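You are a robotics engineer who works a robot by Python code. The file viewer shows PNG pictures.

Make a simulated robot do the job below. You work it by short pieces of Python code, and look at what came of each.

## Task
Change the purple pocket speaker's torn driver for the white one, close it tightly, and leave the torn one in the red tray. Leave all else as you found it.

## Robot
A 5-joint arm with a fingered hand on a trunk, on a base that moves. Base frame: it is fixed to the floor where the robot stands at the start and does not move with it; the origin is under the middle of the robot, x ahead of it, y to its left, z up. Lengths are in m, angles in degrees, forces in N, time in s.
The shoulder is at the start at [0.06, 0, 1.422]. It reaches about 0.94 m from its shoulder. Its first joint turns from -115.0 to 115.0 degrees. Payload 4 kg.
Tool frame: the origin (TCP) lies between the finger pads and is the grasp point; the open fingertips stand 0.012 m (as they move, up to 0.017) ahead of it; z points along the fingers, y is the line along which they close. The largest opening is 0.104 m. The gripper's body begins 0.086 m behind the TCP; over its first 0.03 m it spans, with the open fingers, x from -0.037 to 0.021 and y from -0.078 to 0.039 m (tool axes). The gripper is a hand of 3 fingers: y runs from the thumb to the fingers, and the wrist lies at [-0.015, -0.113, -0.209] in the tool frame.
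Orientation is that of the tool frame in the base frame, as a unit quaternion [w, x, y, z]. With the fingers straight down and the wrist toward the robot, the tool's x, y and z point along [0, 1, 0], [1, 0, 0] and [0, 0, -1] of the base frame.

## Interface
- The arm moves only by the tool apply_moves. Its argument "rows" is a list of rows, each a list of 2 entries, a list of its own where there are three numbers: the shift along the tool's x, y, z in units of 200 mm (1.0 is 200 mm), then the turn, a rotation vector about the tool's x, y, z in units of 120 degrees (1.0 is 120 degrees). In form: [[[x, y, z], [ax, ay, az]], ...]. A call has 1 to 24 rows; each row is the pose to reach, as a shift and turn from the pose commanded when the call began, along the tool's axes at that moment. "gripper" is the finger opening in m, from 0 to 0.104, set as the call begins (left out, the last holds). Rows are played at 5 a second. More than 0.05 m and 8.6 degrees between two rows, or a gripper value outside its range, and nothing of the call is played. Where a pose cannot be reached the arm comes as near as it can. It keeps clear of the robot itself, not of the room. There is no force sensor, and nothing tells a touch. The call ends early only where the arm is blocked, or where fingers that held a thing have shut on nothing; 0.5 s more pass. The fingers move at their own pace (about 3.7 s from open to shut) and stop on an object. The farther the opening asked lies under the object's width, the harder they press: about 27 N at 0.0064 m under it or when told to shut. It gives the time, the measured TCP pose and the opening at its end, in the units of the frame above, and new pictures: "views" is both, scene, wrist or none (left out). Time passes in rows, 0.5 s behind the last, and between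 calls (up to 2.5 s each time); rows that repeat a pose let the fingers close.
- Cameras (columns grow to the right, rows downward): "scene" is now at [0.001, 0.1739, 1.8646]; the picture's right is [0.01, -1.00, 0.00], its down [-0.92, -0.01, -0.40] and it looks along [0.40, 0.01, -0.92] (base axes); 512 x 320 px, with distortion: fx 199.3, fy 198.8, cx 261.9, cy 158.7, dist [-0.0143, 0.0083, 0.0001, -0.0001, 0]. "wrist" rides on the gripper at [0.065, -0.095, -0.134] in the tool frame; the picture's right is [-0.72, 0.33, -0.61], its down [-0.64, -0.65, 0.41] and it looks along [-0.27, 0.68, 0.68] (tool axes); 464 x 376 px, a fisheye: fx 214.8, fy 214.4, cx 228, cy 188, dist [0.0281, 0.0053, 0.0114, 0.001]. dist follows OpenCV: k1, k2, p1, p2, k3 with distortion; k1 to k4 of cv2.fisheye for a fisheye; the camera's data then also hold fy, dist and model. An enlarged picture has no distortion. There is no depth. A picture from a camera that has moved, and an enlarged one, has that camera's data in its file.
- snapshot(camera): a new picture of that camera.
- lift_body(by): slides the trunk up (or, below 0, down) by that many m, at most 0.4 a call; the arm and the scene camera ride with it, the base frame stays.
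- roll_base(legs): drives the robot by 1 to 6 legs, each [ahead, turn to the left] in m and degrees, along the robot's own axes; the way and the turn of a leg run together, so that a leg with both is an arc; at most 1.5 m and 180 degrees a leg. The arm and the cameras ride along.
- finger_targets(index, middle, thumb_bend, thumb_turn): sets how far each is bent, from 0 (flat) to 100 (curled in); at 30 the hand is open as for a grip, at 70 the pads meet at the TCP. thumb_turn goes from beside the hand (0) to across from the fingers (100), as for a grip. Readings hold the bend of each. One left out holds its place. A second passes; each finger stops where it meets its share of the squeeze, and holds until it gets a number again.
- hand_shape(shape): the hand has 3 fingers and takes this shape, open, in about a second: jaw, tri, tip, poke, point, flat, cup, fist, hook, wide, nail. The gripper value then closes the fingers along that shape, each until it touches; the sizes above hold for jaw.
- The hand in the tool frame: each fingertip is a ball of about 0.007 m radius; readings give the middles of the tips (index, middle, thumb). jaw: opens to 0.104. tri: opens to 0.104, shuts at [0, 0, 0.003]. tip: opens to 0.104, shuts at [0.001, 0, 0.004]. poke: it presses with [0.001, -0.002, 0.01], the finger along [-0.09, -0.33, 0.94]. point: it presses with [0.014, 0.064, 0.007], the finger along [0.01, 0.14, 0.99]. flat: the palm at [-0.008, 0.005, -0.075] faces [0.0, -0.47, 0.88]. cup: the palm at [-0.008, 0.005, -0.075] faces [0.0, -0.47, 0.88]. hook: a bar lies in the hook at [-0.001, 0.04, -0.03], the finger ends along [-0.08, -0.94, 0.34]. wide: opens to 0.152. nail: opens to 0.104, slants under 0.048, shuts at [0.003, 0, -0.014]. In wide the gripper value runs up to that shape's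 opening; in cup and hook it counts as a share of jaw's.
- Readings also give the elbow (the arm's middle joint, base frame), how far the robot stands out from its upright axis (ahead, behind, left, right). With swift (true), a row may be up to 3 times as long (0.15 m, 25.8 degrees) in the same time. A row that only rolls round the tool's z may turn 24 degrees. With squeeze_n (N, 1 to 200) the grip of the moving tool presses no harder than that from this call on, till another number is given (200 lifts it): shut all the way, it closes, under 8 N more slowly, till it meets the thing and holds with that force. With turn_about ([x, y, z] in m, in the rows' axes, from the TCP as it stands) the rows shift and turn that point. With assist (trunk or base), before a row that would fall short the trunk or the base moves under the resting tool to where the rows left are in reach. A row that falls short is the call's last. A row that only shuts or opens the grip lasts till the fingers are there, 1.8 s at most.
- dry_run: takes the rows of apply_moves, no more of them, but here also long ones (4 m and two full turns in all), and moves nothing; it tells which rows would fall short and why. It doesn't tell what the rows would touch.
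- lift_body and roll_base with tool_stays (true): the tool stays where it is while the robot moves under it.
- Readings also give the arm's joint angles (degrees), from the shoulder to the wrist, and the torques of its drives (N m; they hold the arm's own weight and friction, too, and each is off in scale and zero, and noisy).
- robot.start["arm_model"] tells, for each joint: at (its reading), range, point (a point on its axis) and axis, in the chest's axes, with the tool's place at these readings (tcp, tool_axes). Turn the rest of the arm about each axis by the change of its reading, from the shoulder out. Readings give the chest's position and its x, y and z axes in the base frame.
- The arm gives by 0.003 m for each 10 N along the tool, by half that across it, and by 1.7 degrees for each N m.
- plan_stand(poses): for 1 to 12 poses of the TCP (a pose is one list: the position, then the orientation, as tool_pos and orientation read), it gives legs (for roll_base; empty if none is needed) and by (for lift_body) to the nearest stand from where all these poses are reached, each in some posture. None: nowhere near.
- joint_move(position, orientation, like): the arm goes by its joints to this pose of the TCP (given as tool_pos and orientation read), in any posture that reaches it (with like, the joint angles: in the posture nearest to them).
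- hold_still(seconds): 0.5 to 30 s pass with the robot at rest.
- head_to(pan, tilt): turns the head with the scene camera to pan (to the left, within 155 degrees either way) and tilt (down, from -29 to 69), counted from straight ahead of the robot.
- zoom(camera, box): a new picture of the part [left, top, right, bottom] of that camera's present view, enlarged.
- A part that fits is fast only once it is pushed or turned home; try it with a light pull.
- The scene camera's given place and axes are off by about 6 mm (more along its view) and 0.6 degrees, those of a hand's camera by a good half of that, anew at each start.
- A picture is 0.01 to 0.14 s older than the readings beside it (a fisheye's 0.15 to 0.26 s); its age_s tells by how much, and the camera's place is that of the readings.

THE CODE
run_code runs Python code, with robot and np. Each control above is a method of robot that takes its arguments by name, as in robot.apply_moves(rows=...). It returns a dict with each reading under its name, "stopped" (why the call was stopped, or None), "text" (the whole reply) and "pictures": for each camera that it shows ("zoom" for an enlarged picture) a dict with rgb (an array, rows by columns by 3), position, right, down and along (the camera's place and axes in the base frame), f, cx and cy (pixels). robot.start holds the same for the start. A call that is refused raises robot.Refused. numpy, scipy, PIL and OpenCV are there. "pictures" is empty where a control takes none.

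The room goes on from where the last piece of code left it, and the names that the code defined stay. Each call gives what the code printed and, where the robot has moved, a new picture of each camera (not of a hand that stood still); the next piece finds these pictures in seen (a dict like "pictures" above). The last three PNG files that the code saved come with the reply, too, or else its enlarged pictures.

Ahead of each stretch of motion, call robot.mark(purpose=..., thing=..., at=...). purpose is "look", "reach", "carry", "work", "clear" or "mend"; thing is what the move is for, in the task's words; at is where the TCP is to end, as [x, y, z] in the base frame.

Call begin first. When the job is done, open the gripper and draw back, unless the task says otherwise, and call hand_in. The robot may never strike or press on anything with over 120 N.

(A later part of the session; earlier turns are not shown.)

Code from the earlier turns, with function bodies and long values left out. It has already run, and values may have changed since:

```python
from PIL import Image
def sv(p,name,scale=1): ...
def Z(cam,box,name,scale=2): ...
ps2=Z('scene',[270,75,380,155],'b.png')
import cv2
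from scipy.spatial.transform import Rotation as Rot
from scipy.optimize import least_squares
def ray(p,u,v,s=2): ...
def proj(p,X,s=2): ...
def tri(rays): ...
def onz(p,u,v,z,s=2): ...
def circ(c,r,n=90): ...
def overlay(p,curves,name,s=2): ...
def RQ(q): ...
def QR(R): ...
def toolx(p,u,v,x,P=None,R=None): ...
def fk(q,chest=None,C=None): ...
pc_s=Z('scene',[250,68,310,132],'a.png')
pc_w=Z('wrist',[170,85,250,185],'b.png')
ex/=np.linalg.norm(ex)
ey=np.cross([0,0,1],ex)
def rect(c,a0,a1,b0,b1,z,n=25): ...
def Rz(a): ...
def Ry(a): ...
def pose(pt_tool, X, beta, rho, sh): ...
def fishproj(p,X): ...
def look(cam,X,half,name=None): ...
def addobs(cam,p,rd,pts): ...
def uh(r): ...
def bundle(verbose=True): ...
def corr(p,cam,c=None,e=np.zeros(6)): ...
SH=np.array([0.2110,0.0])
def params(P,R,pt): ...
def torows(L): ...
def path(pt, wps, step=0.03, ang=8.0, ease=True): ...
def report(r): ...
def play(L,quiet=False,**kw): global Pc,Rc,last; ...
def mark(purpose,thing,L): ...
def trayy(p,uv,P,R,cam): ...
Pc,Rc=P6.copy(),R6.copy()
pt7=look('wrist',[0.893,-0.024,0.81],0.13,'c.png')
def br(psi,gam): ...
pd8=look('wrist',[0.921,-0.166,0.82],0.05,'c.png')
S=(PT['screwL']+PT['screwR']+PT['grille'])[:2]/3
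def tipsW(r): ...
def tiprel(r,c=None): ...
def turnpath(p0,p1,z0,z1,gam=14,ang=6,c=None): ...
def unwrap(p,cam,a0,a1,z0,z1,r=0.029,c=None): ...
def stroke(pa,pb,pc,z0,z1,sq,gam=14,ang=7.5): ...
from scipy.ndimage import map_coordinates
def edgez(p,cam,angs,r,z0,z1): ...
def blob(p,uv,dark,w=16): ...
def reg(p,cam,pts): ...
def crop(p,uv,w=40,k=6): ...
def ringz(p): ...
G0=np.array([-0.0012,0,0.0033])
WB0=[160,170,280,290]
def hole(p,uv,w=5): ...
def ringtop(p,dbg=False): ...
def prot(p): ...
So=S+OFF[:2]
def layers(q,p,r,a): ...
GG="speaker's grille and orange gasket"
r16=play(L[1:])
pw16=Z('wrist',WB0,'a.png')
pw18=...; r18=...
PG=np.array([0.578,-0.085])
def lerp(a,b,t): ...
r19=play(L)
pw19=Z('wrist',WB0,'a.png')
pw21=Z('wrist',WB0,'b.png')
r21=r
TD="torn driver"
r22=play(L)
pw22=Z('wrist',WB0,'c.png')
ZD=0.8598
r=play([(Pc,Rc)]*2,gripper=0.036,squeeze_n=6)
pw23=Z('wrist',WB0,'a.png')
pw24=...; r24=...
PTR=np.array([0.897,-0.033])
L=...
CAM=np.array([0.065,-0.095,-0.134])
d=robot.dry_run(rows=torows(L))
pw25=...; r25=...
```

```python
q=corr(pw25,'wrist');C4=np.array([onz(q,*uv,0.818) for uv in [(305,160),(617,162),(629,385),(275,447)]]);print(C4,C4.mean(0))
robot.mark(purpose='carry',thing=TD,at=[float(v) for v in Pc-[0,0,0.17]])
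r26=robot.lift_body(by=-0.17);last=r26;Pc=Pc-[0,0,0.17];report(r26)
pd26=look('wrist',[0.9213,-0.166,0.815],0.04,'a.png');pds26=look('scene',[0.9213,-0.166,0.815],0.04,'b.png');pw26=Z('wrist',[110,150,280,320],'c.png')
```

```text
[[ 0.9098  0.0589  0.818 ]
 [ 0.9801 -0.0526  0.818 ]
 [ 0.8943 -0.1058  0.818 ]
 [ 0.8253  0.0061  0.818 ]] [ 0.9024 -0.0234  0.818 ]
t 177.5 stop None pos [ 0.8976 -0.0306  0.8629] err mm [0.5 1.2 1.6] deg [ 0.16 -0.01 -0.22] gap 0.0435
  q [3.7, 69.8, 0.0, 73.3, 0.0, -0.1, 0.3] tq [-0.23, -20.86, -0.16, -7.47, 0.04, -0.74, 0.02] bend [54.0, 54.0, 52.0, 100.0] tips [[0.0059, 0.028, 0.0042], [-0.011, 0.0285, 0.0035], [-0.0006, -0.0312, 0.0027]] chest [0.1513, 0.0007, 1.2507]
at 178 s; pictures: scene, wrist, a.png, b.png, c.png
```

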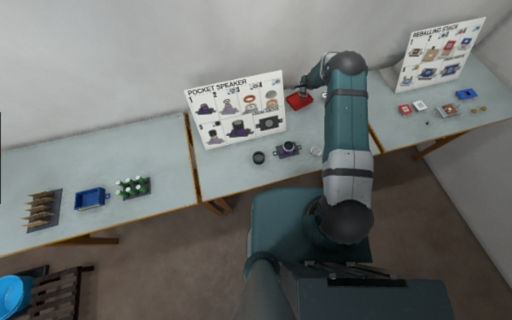

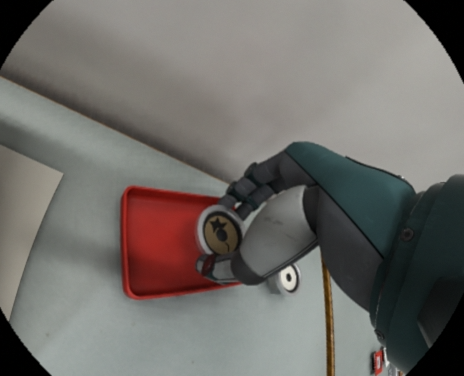

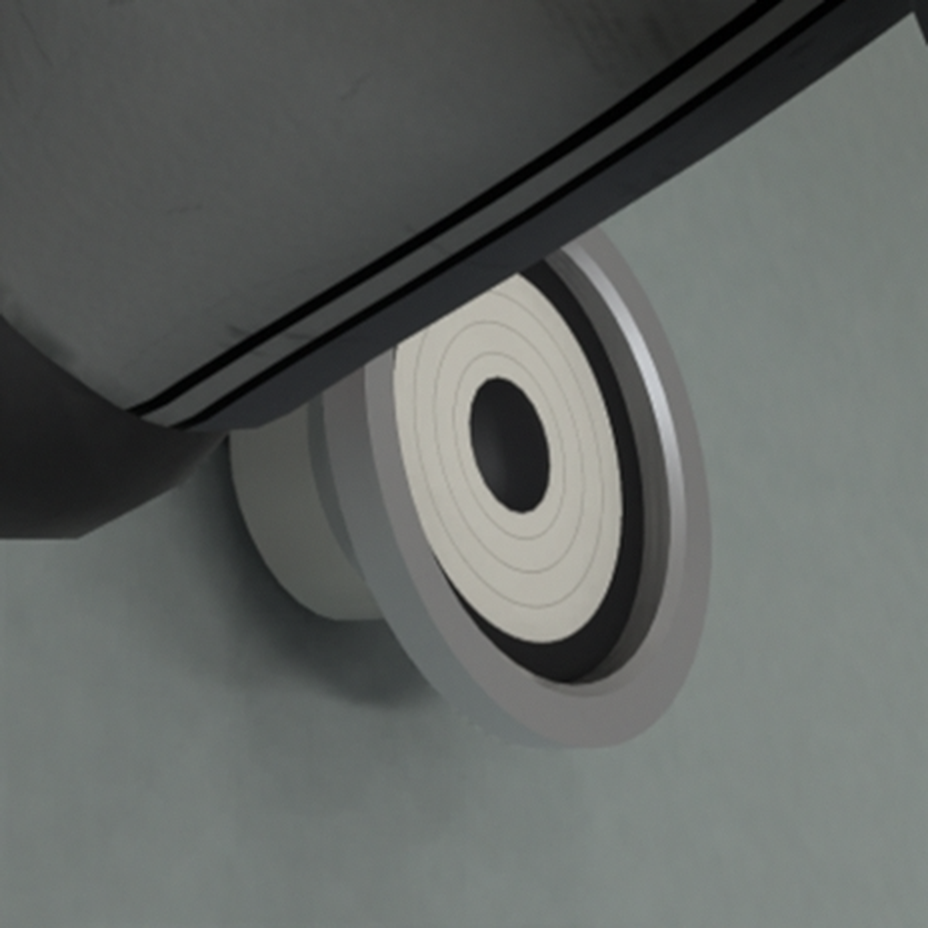

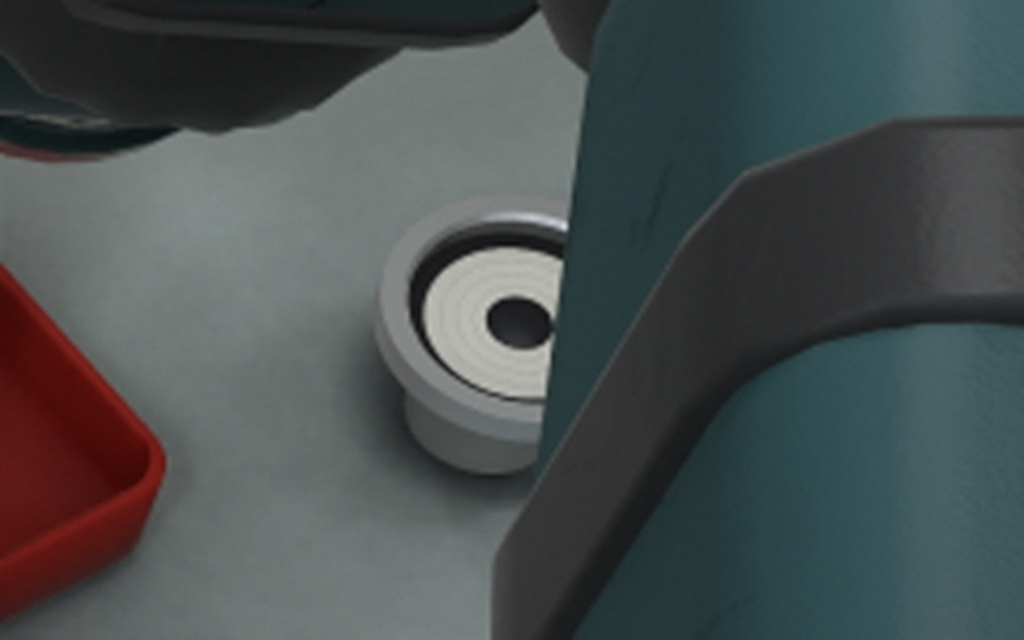

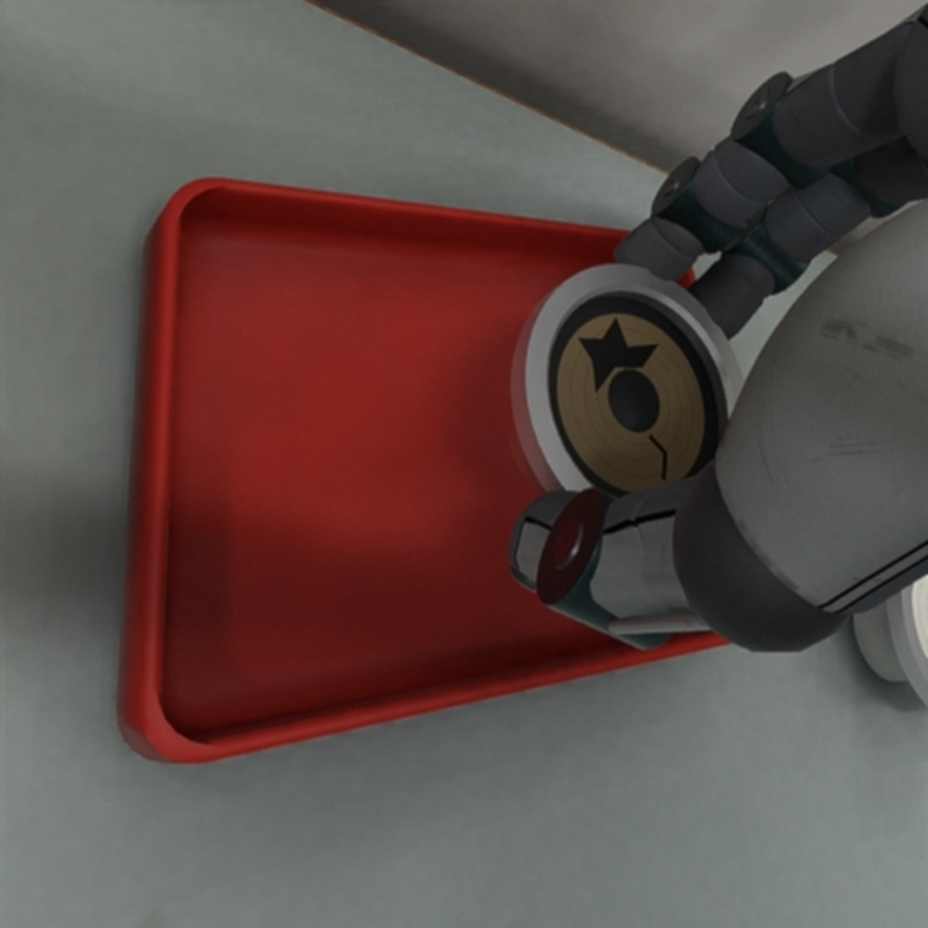

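```python
addobs('wrist',pd26,r26,{'drv':(510,445)});addobs('scene',pds26,r26,{'drv':(520,323)});addobs('wrist',pw25,r25,{'drv':(761,373)})
CAL,PT=bundle()
def cres(q,pts,c,r):
    X=np.array([onz(q,u,v,c[2]) for u,v in pts]);d=X[:,:2]-c[:2];Y=np.c_[c[:2]+d/np.linalg.norm(d,axis=1)[:,None]*r,X[:,2]]
    t=np.c_[-d[:,1],d[:,0],0*d[:,0]];a=proj(q,Y);b=proj(q,Y+t*0.01)-a;b/=np.linalg.norm(b,axis=1)[:,None];e=np.array(pts)-a
    return e[:,0]*b[:,1]-e[:,1]*b[:,0]
V=[(pd26,[(603,228),(650,300),(690,420),(711,550),(700,660),(660,722),(600,747),(440,600),(385,470),(365,380)],[(323,400),(345,520),(400,645),(470,722)],[(230,440),(245,530),(290,595),(340,620)]),
(pd8,[(268,480),(300,420),(380,378),(450,370),(560,393),(635,450),(661,515),(630,575),(520,602),(400,585),(310,545)],[(400,622),(500,638),(600,622),(300,570)],[(326,680),(360,728),(440,751),(500,735),(530,700)])]
def f(x):
    out=[(x[:2]-PT['drv'][:2])/0.0005,x[7:]/0.001]
    for k,(p,a,b,c) in enumerate(V):
        q=corr(p,'wrist',e=np.r_[x[7+3*k:10+3*k],0,0,0])
        out+=[cres(q,a,np.r_[x[:2],x[2]],x[5])/3,cres(q,b,np.r_[x[:2],x[3]],x[5])/3,cres(q,c,np.r_[x[:2],x[4]],x[6])/3]
    return np.concatenate(out)
s=least_squares(f,np.r_[PT['drv'][:2],0.825,0.82,0.80,0.025,0.014,np.zeros(6)],x_scale=0.001);print(s.x,s.cost)
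```

```text
cost 133.14652212371936 284 cal [ 0.0008 -0.0027 -0.0016 -0.0043 -0.0032 -0.0002 -0.004   0.0011 -0.0021  0.002   0.0034 -0.0004] [0.0005 0.0005 0.0008 0.0017 0.0014 0.0016 0.0026 0.0024 0.0025 0.0022 0.0024 0.0021]
drv [ 0.9212 -0.1677  0.8217] [0.0009 0.0009 0.0012]
grille [0.5851 0.0541 0.8801] [0.0004 0.0003 0.0006]
led [0.5579 0.0462 0.837 ] [0.0005 0.0003 0.0007]
port [0.5575 0.0463 0.8279] [0.0005 0.0003 0.0007]
screwL [0.5667 0.1152 0.8067] [0.0004 0.0004 0.0007]
screwR [ 0.6026 -0.0074  0.8063] [0.0004 0.0004 0.0007]
spot1 [0.5848 0.1429 0.8001] [0.0004 0.0004 0.0007]
spot2 [0.6769 0.1009 0.7993] [0.0004 0.0003 0.0008]
spot3 [ 0.6312 -0.0327  0.7997] [0.0004 0.0004 0.0008]
spot4 [0.537  0.0786 0.8007] [0.0004 0.0004 0.0007]
[ 0.9208 -0.1679  0.8252  0.8199  0.7974  0.0256  0.014   0.0006  0.0012 -0.0023  0.0007 -0.0003  0.0023] 40.02903187141487
at 178 s; pictures: none, as the robot has not moved
```

```python
PTR=np.array([0.898,-0.032])
L=path(G0,[(*PTR,0.836,37,0,0.01),(*PTR,0.826,37,0,0.004)])
mark('carry',TD,L);r=play(L);pa=Z('wrist',WB0,'a.png')
robot.mark(purpose='clear',thing=TD,at=[float(PTR[0]),float(PTR[1]),0.86])
r27=play([(Pc,Rc)],gripper=0.066);pb=Z('wrist',WB0,'b.png')
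pd27=look('wrist',[0.9213,-0.167,0.815],0.04,'c.png')
```

```text
t 179.0 stop None pos [ 0.8989 -0.0291  0.8323] err mm [0.8 1.7 3. ] deg [ 0.16 -0.01 -0.15] gap 0.0424
  q [3.6, 74.4, 0.0, 69.6, 0.0, -1.0, 0.4] tq [0.4, -19.68, -0.36, -6.28, -0.01, -0.59, -0.01] bend [54.0, 54.0, 53.0, 100.0] tips [[0.0059, 0.028, 0.0042], [-0.0112, 0.0287, 0.0036], [0.0008, -0.031, 0.003]] chest [0.1509, 0.0007, 1.2507]
t 180.0 stop None pos [ 0.8993 -0.0294  0.8308] err mm [1.2 1.4 1.5] deg [ 0.16 -0.01 -0.15] gap 0.0671
  q [3.6, 74.5, 0.0, 69.6, 0.0, -1.1, 0.4] tq [-0.14, -20.91, -0.2, -6.58, 0.04, -0.64, 0.04] bend [44.0, 45.0, 44.0, 99.0] tips [[0.0063, 0.0399, 0.0031], [-0.0122, 0.0393, 0.0043], [0.0003, -0.0412, 0.0032]] chest [0.1512, 0.0007, 1.2507]
at 180 s; pictures: scene, wrist, a.png, b.png, c.png
```

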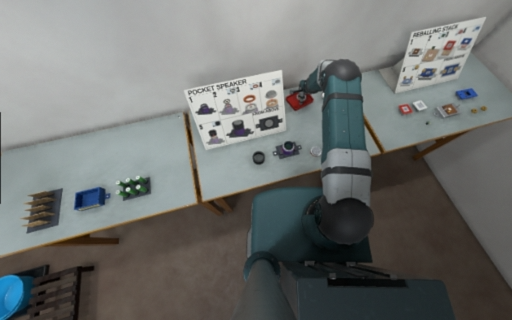

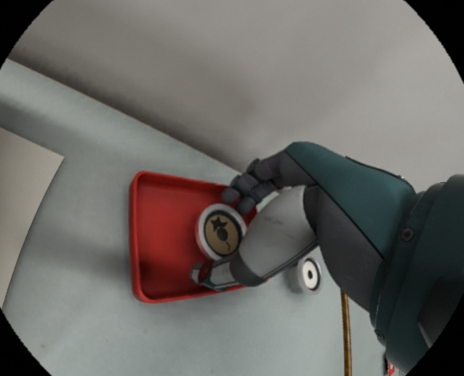

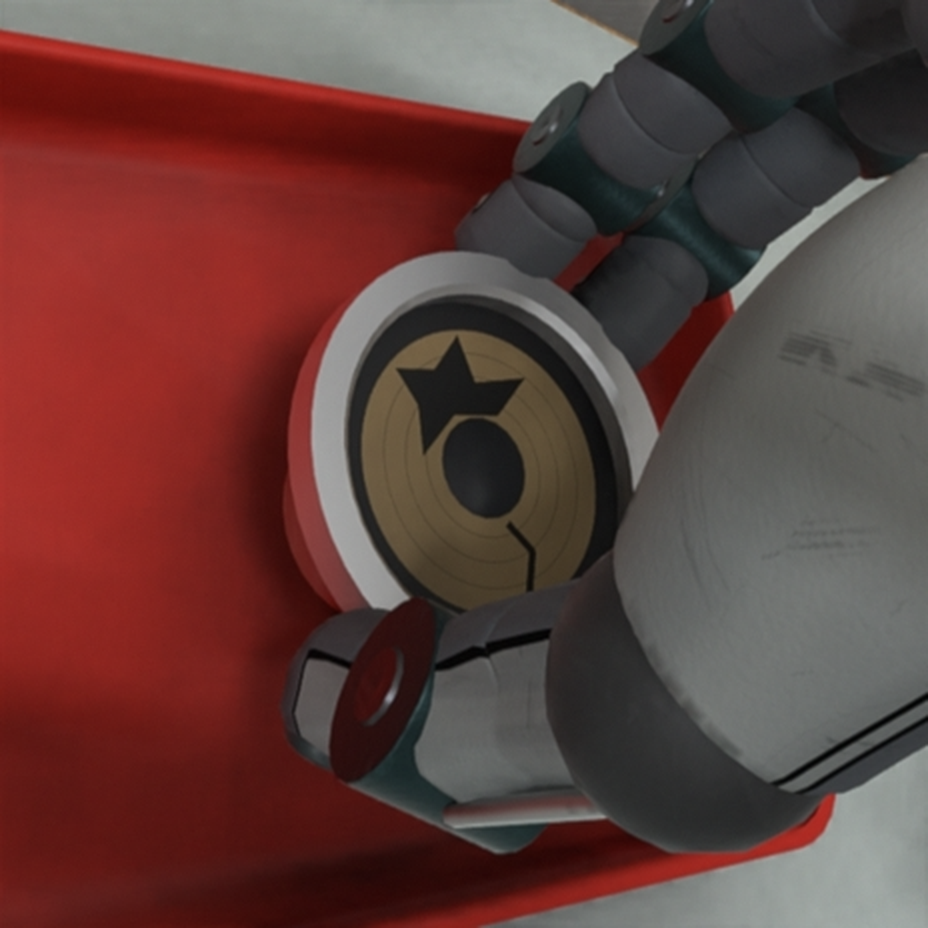

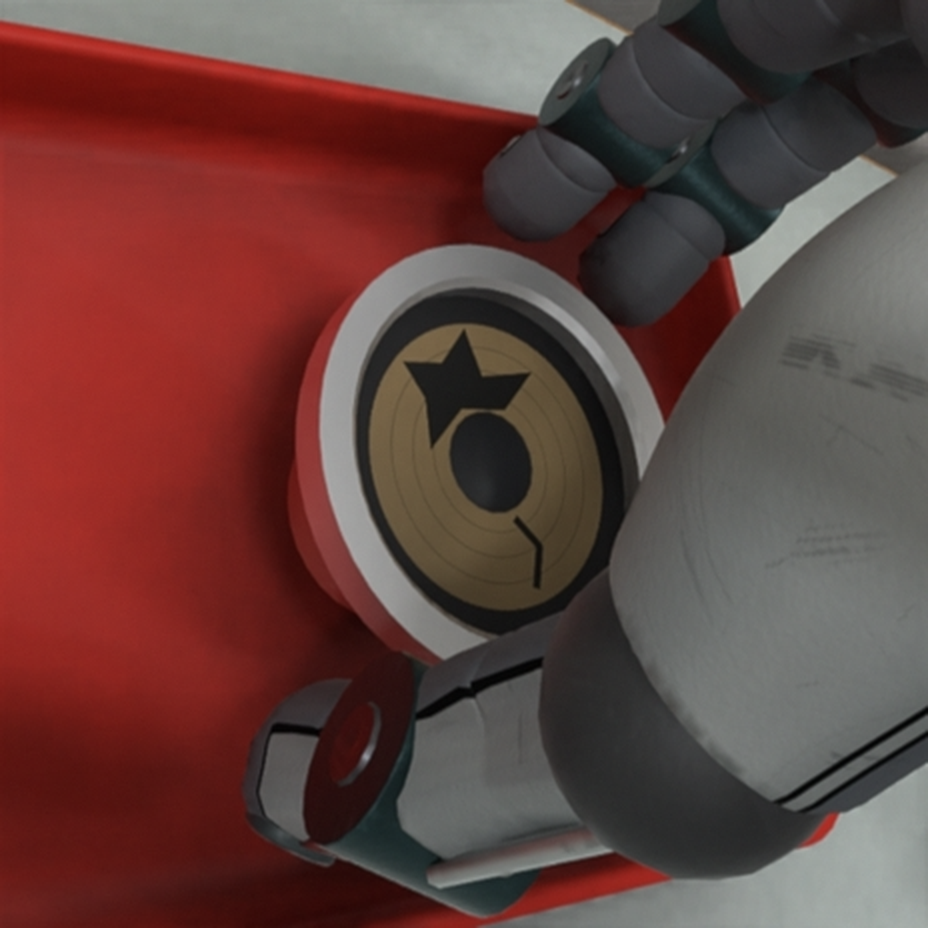

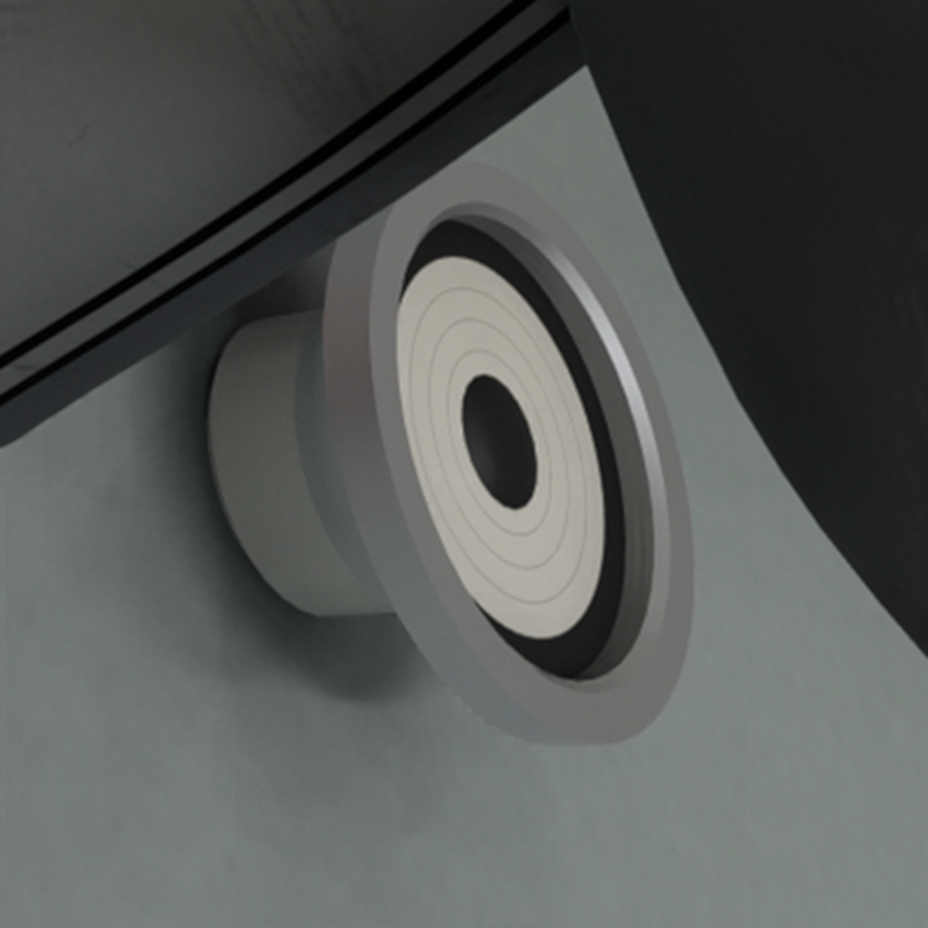

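```python
WD="white driver"
PD=np.array([0.9202,-0.1688])
L=path(G0,[(*PTR,0.85,37,0,0.014),(*lerp(PTR,PD,0.2),0.868,37,0,0.028),(*lerp(PTR,PD,0.8),0.868,37,0,0.03),(*PD,0.85,37,0,0.02),(*PD,0.8245,37,0,0.008)])
mark('reach',WD,L);r28=play(L,gripper=0.072)
pw28=Z('wrist',WB0,'a.png')
Image.fromarray((0.5*np.asarray(pw28['rgb']).astype(float)+0.5*np.asarray(pw23['rgb'])).astype(np.uint8)).resize((928,928),Image.LANCZOS).save('b.png')
```

```text
t 182.7 stop None pos [ 0.9198 -0.1653  0.8292] err mm [-0.7  2.3  1.4] deg [0.02 0.16 0.19] gap 0.0713
  q [14.2, 81.2, 0.0, 54.3, 0.0, 7.7, 0.1] tq [-0.33, -22.28, -0.11, -7.45, 0.02, -0.74, 0.03] bend [42.0, 42.0, 42.0, 99.0] tips [[0.0049, 0.0433, 0.0045], [-0.0114, 0.0429, 0.0039], [-0.0003, -0.0442, 0.0031]] chest [0.1512, 0.0007, 1.2507]
at 183 s; pictures: scene, wrist, a.png, b.png
```

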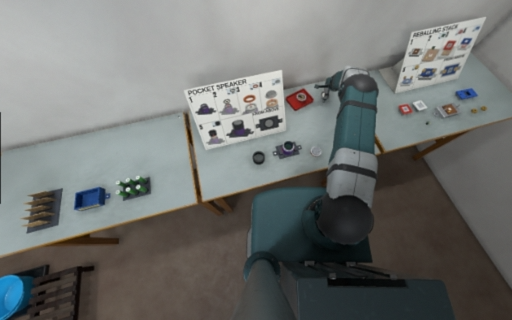

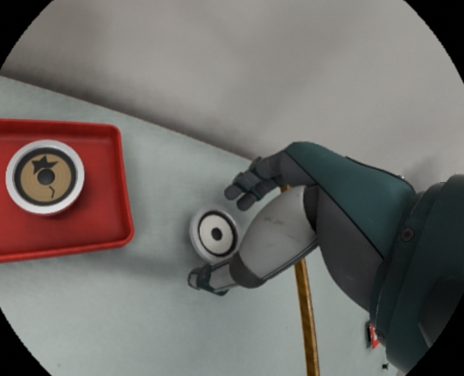

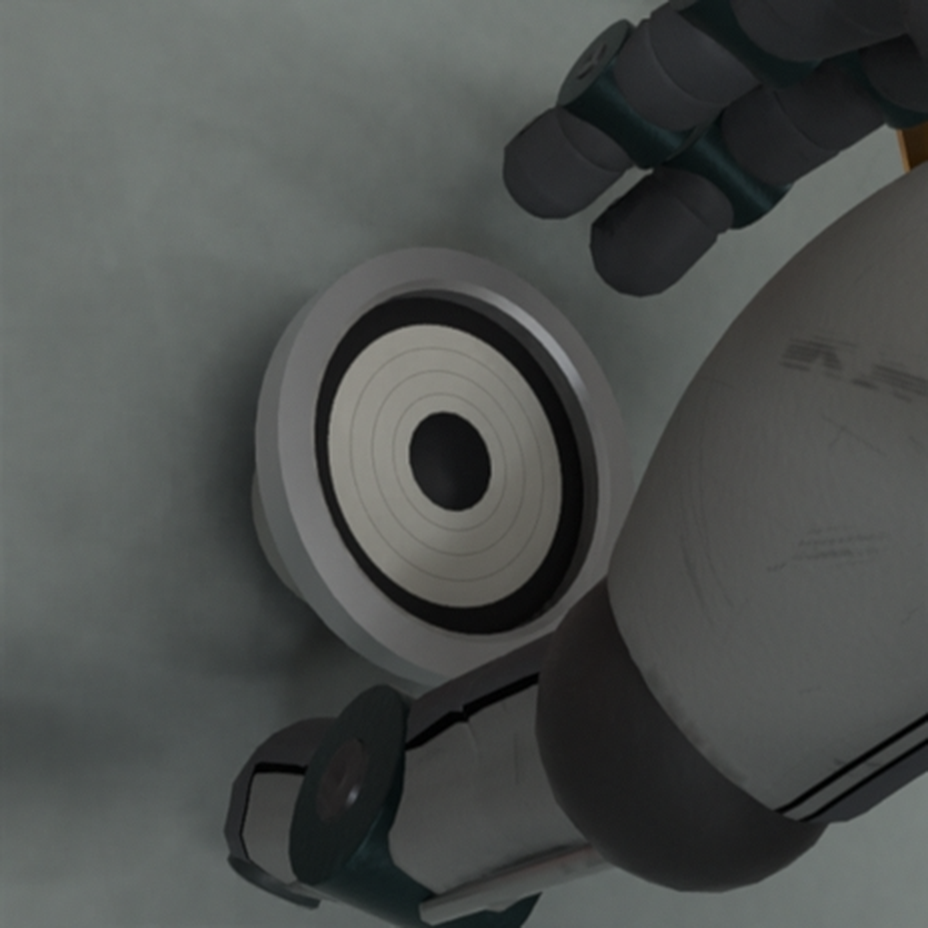

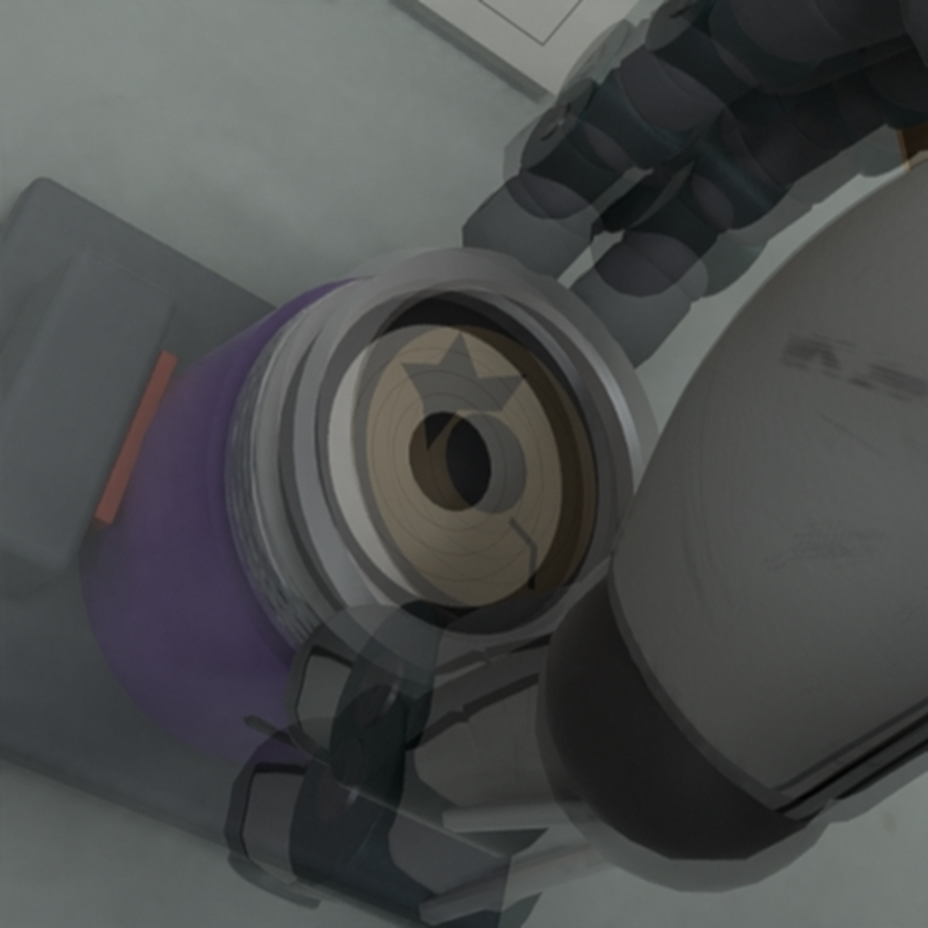

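```python
def totool(p,r):
    q=corr(p,'wrist');P=np.array(r['tool_pos']);R=RQ(r['orientation'])
    o=dict(q);o['position']=R.T@(q['position']-P)
    for k in ('right','down','along'): o[k]=R.T@q[k]
    return o
TL=[totool(pw22,r22),totool(pw28,r28),totool(pw24,r24),totool(pw16,r16),totool(pw21,r21),totool(pw18,r18),totool(pw19,r19)]
QT={k:np.mean([t[k] for t in TL],0) for k in ('position','right','down','along','f','cx','cy')};print(QT)
def fitcirc(p,q,c0,r,sign,chan=None,angs=np.arange(0,360,4.),w=0.0018,free='xyz',it=4,tilt=False):
    im=np.asarray(p['rgb']).astype(float);im=im.mean(2) if chan is None else chan(im)
    x=np.r_[c0,r,0,0].astype(float);idx={'xyz':[0,1,2],'xyr':[0,1,3],'xy':[0,1]}[free]+([4,5] if tilt else []);A=np.radians(angs)
    def pts(x,dr=0,A=A):
        dx,dy=(x[3]+dr)*np.cos(A),(x[3]+dr)*np.sin(A);return np.c_[x[0]+dx,x[1]+dy,x[2]+x[4]*dx+x[5]*dy]
    for k in range(it):
        ds=np.linspace(-w,w,73);U=np.array([proj(q,pts(x,d),1) for d in ds]);v=map_coordinates(im,[U[...,1],U[...,0]],order=3,mode='nearest')
        g=cv2.GaussianBlur(np.gradient(v,axis=0)*sign,(1,0),sigmaX=0.1,sigmaY=2.5);j=g.argmax(0);E=U[j,np.arange(len(A))];gm=g.max(0);ok=gm>0.35*np.median(gm)
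        def f(y):
            z=x.copy();z[idx]=y;a=proj(q,pts(z),1);t=proj(q,pts(z,0,A+0.01),1)-a;t/=np.linalg.norm(t,axis=1)[:,None];e=E-a
            return (e[:,0]*t[:,1]-e[:,1]*t[:,0])[ok]
        s=least_squares(f,x[idx],loss='cauchy',f_scale=0.5,x_scale=0.001);x[idx]=s.x;w=max(0.0007,w*0.7)
    return x,float(np.median(np.abs(s.fun))),int(ok.sum())
red=lambda im:im[...,0]
c22=onz(QT,472,472,0.006);x22=fitcirc(pw22,QT,c22,0.0168,-1,red,free='xyr');print('22',x22)
RC=x22[0][3]
print('23',fitcirc(pw23,QT,onz(QT,483,466,0.005),RC,-1,red))
x24=fitcirc(pw24,QT,onz(QT,483,466,0.005),RC,-1,red);print('24',x24)
print('tray',fitcirc(pb,QT,onz(QT,487,466,0.005),RC,-1,red))
x28=fitcirc(pw28,QT,onz(QT,447,464,0.006),RC,-1,red);print('28',x28)
```

```text
{'position': array([ 0.0667, -0.0937, -0.1365]), 'right': array([-0.7204,  0.3283, -0.6109]), 'down': array([-0.6394, -0.6557,  0.4016]), 'along': array([-0.2687,  0.6799,  0.6823]), 'f': np.float64(752.3000000000001), 'cx': np.float64(264.3), 'cy': np.float64(65.7)}
22 (array([-0.0025, -0.0001,  0.006 ,  0.017 ,  0.    ,  0.    ]), 0.07137845722626493, 90)
23 (array([-0.0032,  0.0011,  0.0052,  0.017 ,  0.    ,  0.    ]), 0.16173605581286696, 79)
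24 (array([-0.0034,  0.0011,  0.0056,  0.017 ,  0.    ,  0.    ]), 0.3110478852842037, 78)
tray (array([-0.0027,  0.0002,  0.0031,  0.017 ,  0.    ,  0.    ]), 0.06362295443322222, 90)
28 (array([-0.0002,  0.0001,  0.0082,  0.017 ,  0.    ,  0.    ]), 0.07843148697435778, 90)
at 183 s; pictures: none, as the robot has not moved
```

```python
X=Pc+Rc@G0+Rc@np.array([0.0019,0,0.0023]);PD=X[:2].copy();print(X)
L=[pose(G0,X,37,0,SH)]
mark('reach',WD,L);play(L,quiet=True)
r=play([(Pc,Rc)]*2,gripper=0.036,squeeze_n=6);pw29=Z('wrist',WB0,'a.png')
print(fitcirc(pw29,QT,[-0.002,0,0.006],RC,-1,red,tilt=True),fitcirc(pw24,QT,[-0.003,0.001,0.006],RC,-1,red,tilt=True),fitcirc(pw28,QT,x28[0][:3],RC,-1,red,tilt=True))
```

```text
[ 0.9207 -0.167   0.8222]
t 184.7 stop None pos [ 0.9224 -0.163   0.8268] err mm [1.4 2.8 1.3] deg [0.18 0.14 0.04] gap 0.0432
  q [14.1, 81.7, 0.0, 53.9, 0.0, 7.7, 0.2] tq [-0.07, -22.01, -0.56, -7.69, 0.02, -0.69, 0.02] bend [54.0, 54.0, 52.0, 100.0] tips [[0.0057, 0.0281, 0.0043], [-0.0111, 0.0288, 0.0038], [0.0002, -0.0313, 0.0028]] chest [0.1512, 0.0006, 1.2507]
(array([-0.0007,  0.0003,  0.003 ,  0.017 ,  0.0078,  0.09  ]), 1.0422201446292132, 77) (array([-0.003 ,  0.0003,  0.0045,  0.017 , -0.0241, -0.0007]), 0.06404713787130023, 78) (array([-0.0003,  0.0002,  0.0083,  0.017 , -0.0023, -0.0045]), 0.0649523980985036, 90)
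at 185 s; pictures: scene, wrist, a.png
```

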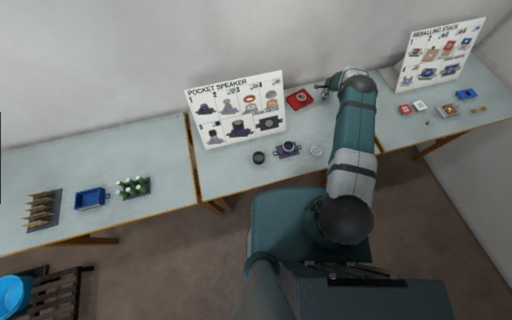

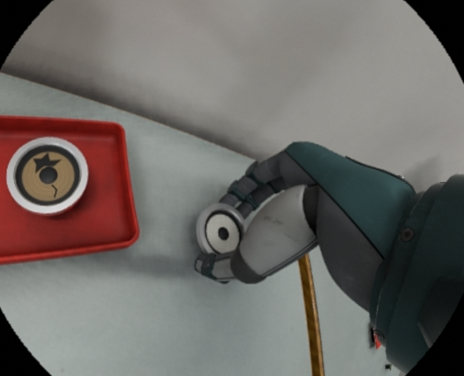

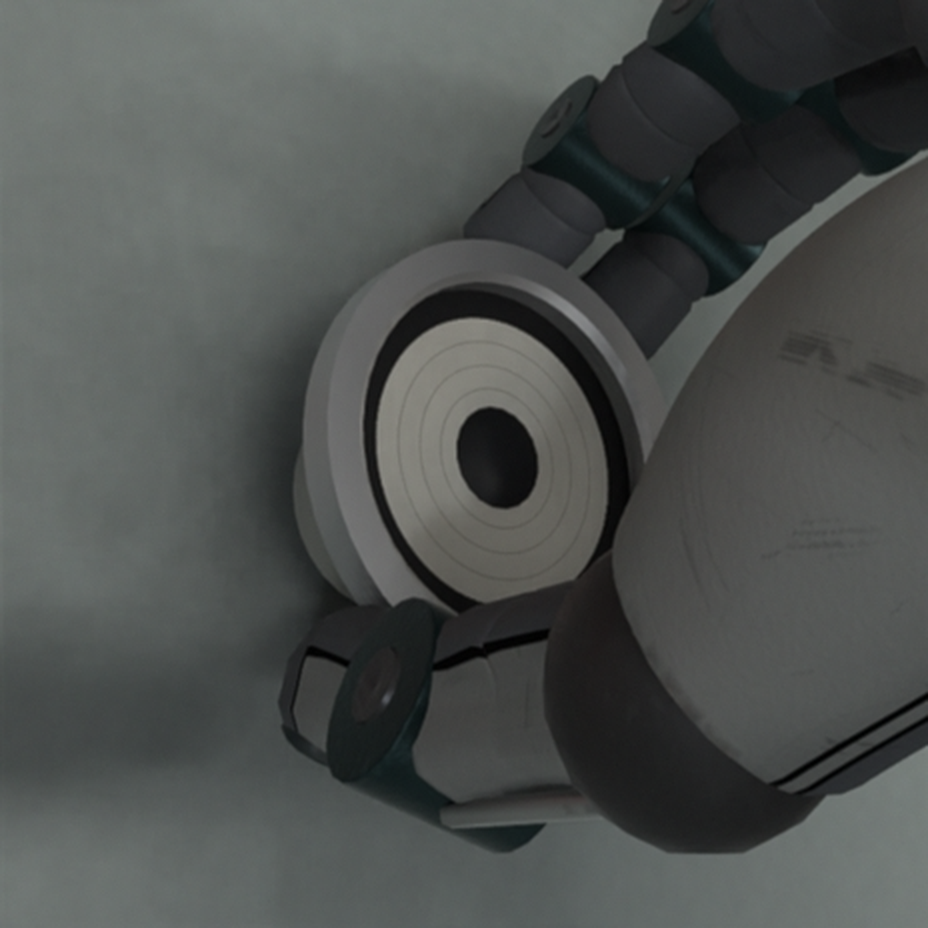

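```python
x29=fitcirc(pw29,QT,onz(QT,493,458,0.004),RC,-1,red,tilt=True);print(x29)
S2=So+[-0.0003,-0.0007]
L=path(G0,[(*PD,0.84,37,0,0.01),(*lerp(PD,S2,0.1),0.875,37,0,0.025),(*lerp(PD,S2,0.4),0.905,37,0,0.038),(*lerp(PD,S2,0.85),0.908,37,0,0.038),(*lerp(PD,S2,0.985),0.90,37,0,0.02),(*S2,0.89,37,0,0.01)])
mark('carry',WD,L);r30=play(L)
pw30=Z('wrist',WB0,'a.png')
x30=fitcirc(pw30,QT,x29[0][:3],RC,-1,red,tilt=True);print(x30)
ps30=look('scene',[*S,0.86],0.05,'b.png')
```

```text
(array([-0.0029,  0.0007,  0.0023,  0.017 , -0.0131, -0.0213]), 0.06003434063099224, 82)
t 188.6 stop None pos [0.5846 0.0562 0.8942] err mm [0.1 1.9 0.9] deg [-0.08 -0.09  0.02] gap 0.0429
  q [-6.2, 46.2, 0.0, 141.0, 0.0, -44.3, 0.1] tq [-0.41, -12.85, -0.27, -0.3, 0.03, -0.76, 0.04] bend [54.0, 54.0, 52.0, 100.0] tips [[0.0057, 0.0281, 0.0043], [-0.0111, 0.0288, 0.0038], [0.0007, -0.0319, 0.0032]] chest [0.1512, 0.0006, 1.2507]
(array([-0.0029, -0.    ,  0.0025,  0.017 , -0.0085, -0.0116]), 0.0590691045734381, 84)
at 189 s; pictures: scene, wrist, a.png, b.png
```

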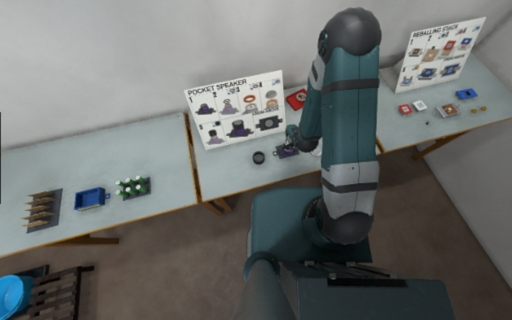

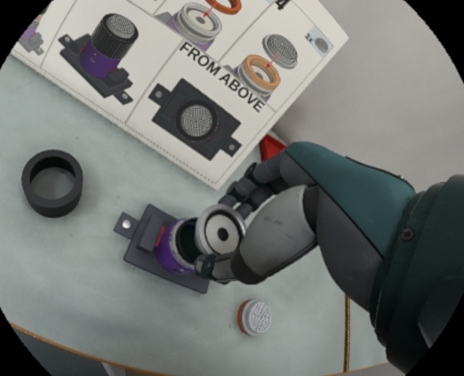

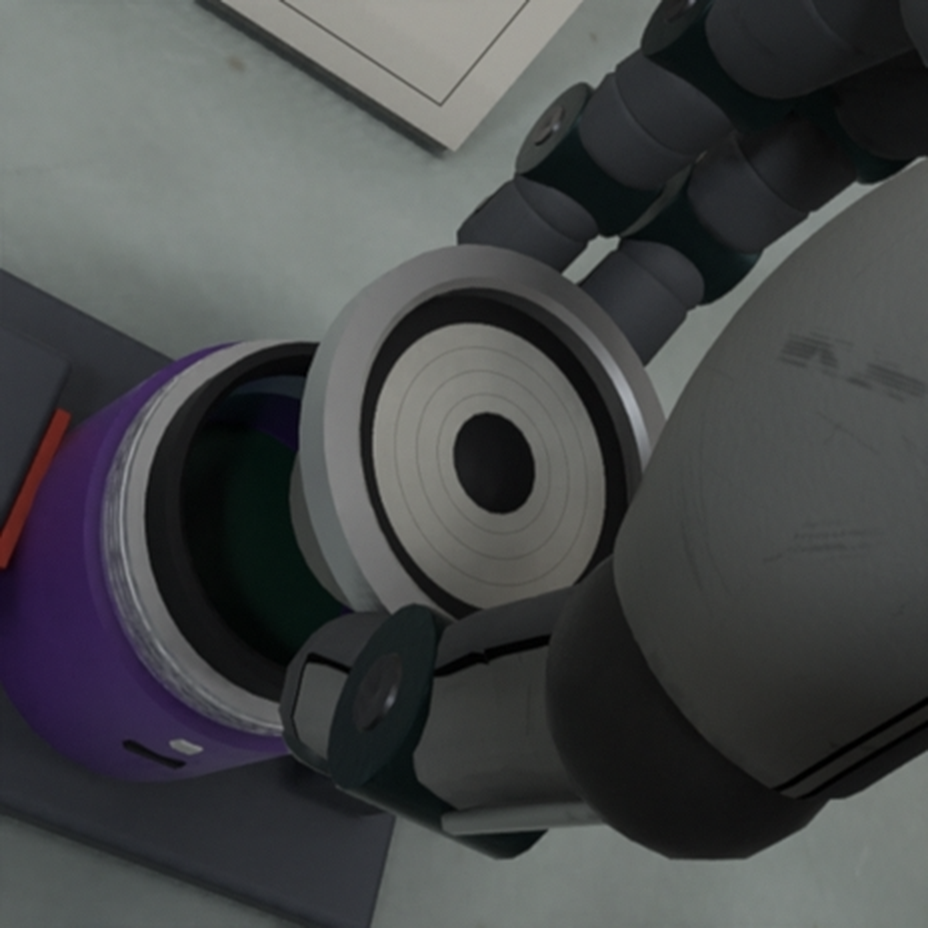

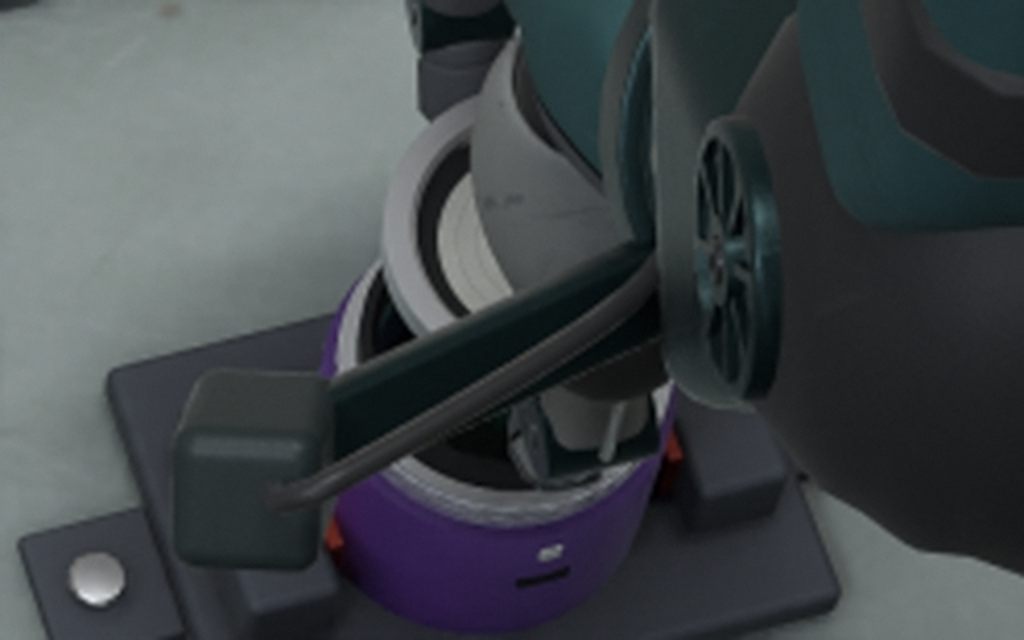

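```python
def spot(p,uv,w=9):
    im=np.asarray(p['rgb']).astype(float);u,v=int(uv[0]/2),int(uv[1]/2);v0=max(0,v-w)
    sub=cv2.GaussianBlur(im[...,2],(0,0),1)[v0:v+w+1,u-w:u+w+1];wt=np.clip(0.5*(np.median(sub)+sub.min())-sub,0,None);J,I=np.mgrid[v0:v+w+1,u-w:u+w+1]
    return (np.array([(wt*I).sum(),(wt*J).sum()])/wt.sum()+0.5)*2-0.5
RS=pose(G0,[*So,0.86],37,0,SH)[1]
def where(pts):
    def f(x):
        R=Rot.from_rotvec(x[3:]).as_matrix()@RS
        return np.concatenate([x[3:]/0.001]+[(proj(QT,R.T@(PT[n]-x[:3])+G0)[0]-uv)/0.7 for n,uv in pts.items()])
    s=least_squares(f,np.r_[So,0.87,0,0,0],x_scale=0.001);return s.x[:3],round(s.cost,1)
def feats(p,led,port,sp):
    d={'spot2':spot(p,sp)}
    if led: d['led']=blob(p,led,False,12)
    if port: d['port']=blob(p,port,True,18)
    return d
for n,p,a,b,c,z in [('18',pw18,(227,744),(192,752),(266,44),0.8832),('24',pw24,(177,755),(146,762),(232,71),0.8938),('30',pw30,(186,746),(154,754),(236,63),0.89)]:
    F=feats(p,a,b,c);print(n,F,where(F),z)
gray=lambda im:im.mean(2)
for n,p,z in [('24',pw24,0.0407),('30',pw30,0.0378)]:
    print(n,fitcirc(p,QT,[-0.0025,0,z+0.006],0.0222,1,gray,angs=np.arange(-80,70,3.),free='xyr',w=0.002))
```

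```text
18 {'spot2': array([266.8322,  43.3719]), 'led': array([226.6538, 743.2179]), 'port': array([189.8061, 751.2619])} (array([0.5857, 0.0532, 0.879 ]), np.float64(5.0)) 0.8832
24 {'spot2': array([234.7751,  69.3042]), 'led': array([177.06, 754.74]), 'port': array([144.0294, 762.6029])} (array([0.5862, 0.0526, 0.8908]), np.float64(6.1)) 0.8938
30 {'spot2': array([238.2522,  61.0884]), 'led': array([185.3108, 746.3919]), 'port': array([151.5429, 754.2429])} (array([0.5855, 0.0522, 0.8888]), np.float64(3.3)) 0.89
24 (array([-0.0016,  0.0009,  0.0467,  0.0239,  0.    ,  0.    ]), 0.0750139637120184, 42)
30 (array([-0.0007,  0.0012,  0.0438,  0.0237,  0.    ,  0.    ]), 0.08000026907499773, 41)
at 189 s; pictures: none, as the robot has not moved
```

```python
S2=So+[0.0003,0.0]
L=path(G0,[(*S2,0.884,37,0,0.006),(*S2,0.864,37,0,0.006),(*S2,0.8555,37,0,0.003)])
mark('carry',WD,L);r31=play(L)
pw31=Z('wrist',WB0,'a.png')
x31=fitcirc(pw31,QT,x30[0][:3],RC,-1,red,tilt=True);print(x31)
```

```text
t 190.6 stop None pos [0.5856 0.0564 0.86  ] err mm [0.5 1.4 1.2] deg [ 0.09 -0.08 -0.08] gap 0.0429
  q [-6.4, 53.2, 0.0, 137.4, 0.0, -47.7, 0.2] tq [-0.02, -14.09, -0.2, 0.19, 0.01, -0.62, 0.04] bend [54.0, 54.0, 53.0, 100.0] tips [[0.0057, 0.0281, 0.0043], [-0.0111, 0.0288, 0.0038], [0.0007, -0.0319, 0.0032]] chest [0.1511, 0.0007, 1.2507]
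(array([-0.0029,  0.    ,  0.0025,  0.017 , -0.0074, -0.012 ]), 0.0702777181377102, 84)
at 191 s; pictures: scene, wrist, a.png
```

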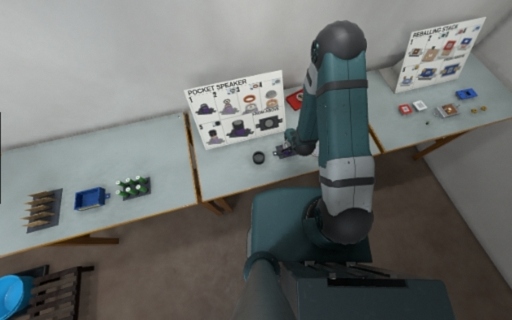

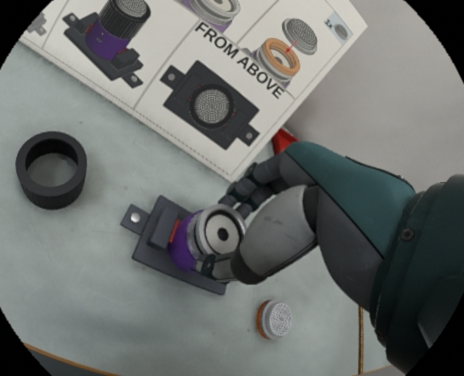

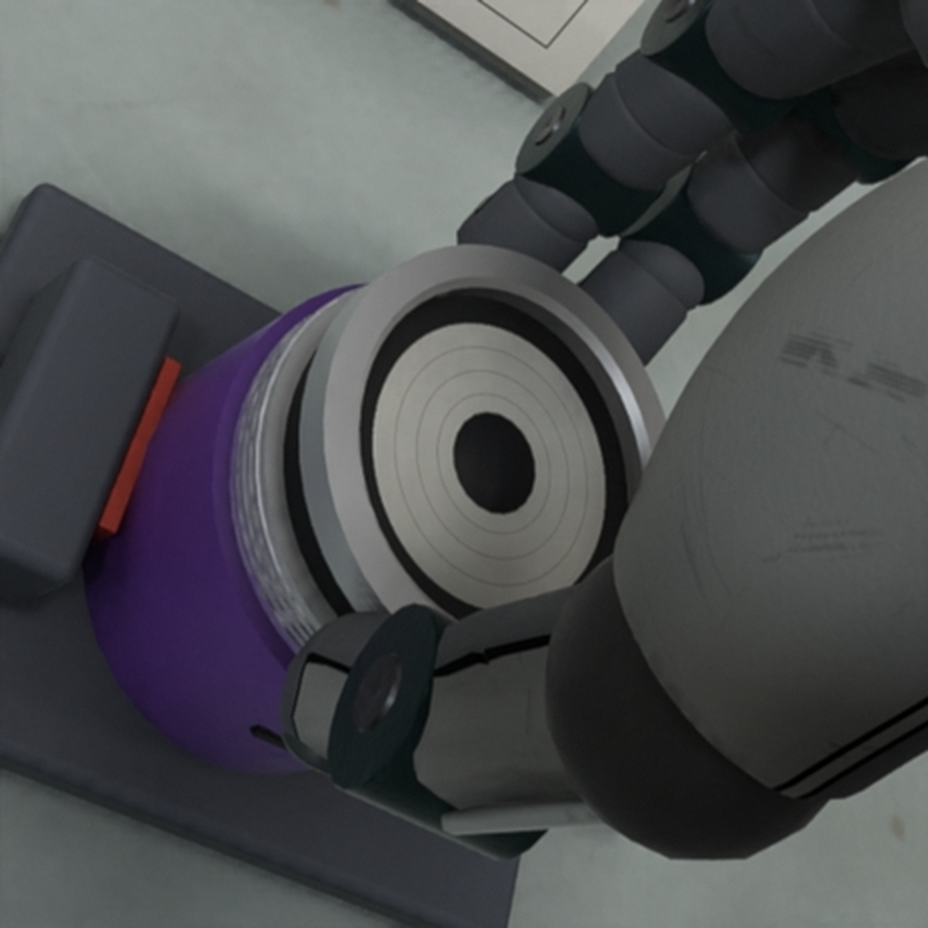

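```python
L=[pose(G0,[*S2,0.8537],37,0,SH)]
mark('carry',WD,L);play(L);pw32=Z('wrist',WB0,'a.png');print(fitcirc(pw32,QT,x30[0][:3],RC,-1,red,tilt=True))
robot.mark(purpose='clear',thing=WD,at=[float(S2[0]),float(S2[1]),0.89])
r33=play([(Pc,Rc)],gripper=0.066);pw33=Z('wrist',WB0,'b.png');x33=fitcirc(pw33,QT,x30[0][:3],RC,-1,red,tilt=True);print(x33)
for n,p,z in [('22',pw22,0.006),('33',pw33,x33[0][2])]:
    print(n,fitcirc(p,QT,[-0.0025,0,z+0.0155],0.0253,-1,lambda im:im[...,1],angs=np.arange(-65,45,3.),free='xy',w=0.002))
```

```text
t 191.1 stop None pos [0.5867 0.0563 0.8601] err mm [1.6 1.3 3.1] deg [ 0.09 -0.24 -0.08] gap 0.0428
  q [-6.4, 53.4, 0.0, 137.4, 0.0, -48.0, 0.2] tq [-0.44, -11.99, -0.33, 1.71, 0.0, -0.21, -0.01] bend [54.0, 54.0, 52.0, 100.0] tips [[0.0062, 0.0277, 0.004], [-0.0111, 0.0288, 0.0038], [0.0, -0.0308, 0.0024]] chest [0.1511, 0.0007, 1.2507]
(array([-0.0029,  0.0001,  0.0022,  0.017 ,  0.002 , -0.0005]), 0.06290113404384019, 84)
t 192.2 stop None pos [0.586  0.0553 0.8588] err mm [0.9 0.3 1.8] deg [ 0.09 -0.08 -0.08] gap 0.0661
  q [-6.4, 53.6, 0.0, 137.3, 0.0, -48.0, 0.2] tq [-0.1, -13.97, -0.25, -0.21, -0.04, -0.66, 0.05] bend [44.0, 44.0, 46.0, 100.0] tips [[0.0062, 0.041, 0.0042], [-0.0111, 0.0407, 0.0039], [0.0002, -0.0415, 0.0031]] chest [0.1512, 0.0007, 1.2507]
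(array([-0.0026,  0.0008, -0.0002,  0.017 ,  0.001 ,  0.0025]), 0.0588565868144747, 90)
22 (array([-0.0016,  0.0007,  0.0215,  0.0253,  0.    ,  0.    ]), 0.5244014179501222, 33)
33 (array([-0.0022,  0.0002,  0.0153,  0.0253,  0.    ,  0.    ]), 0.3817520199081845, 36)
at 192 s; pictures: scene, wrist, a.png, b.png
```

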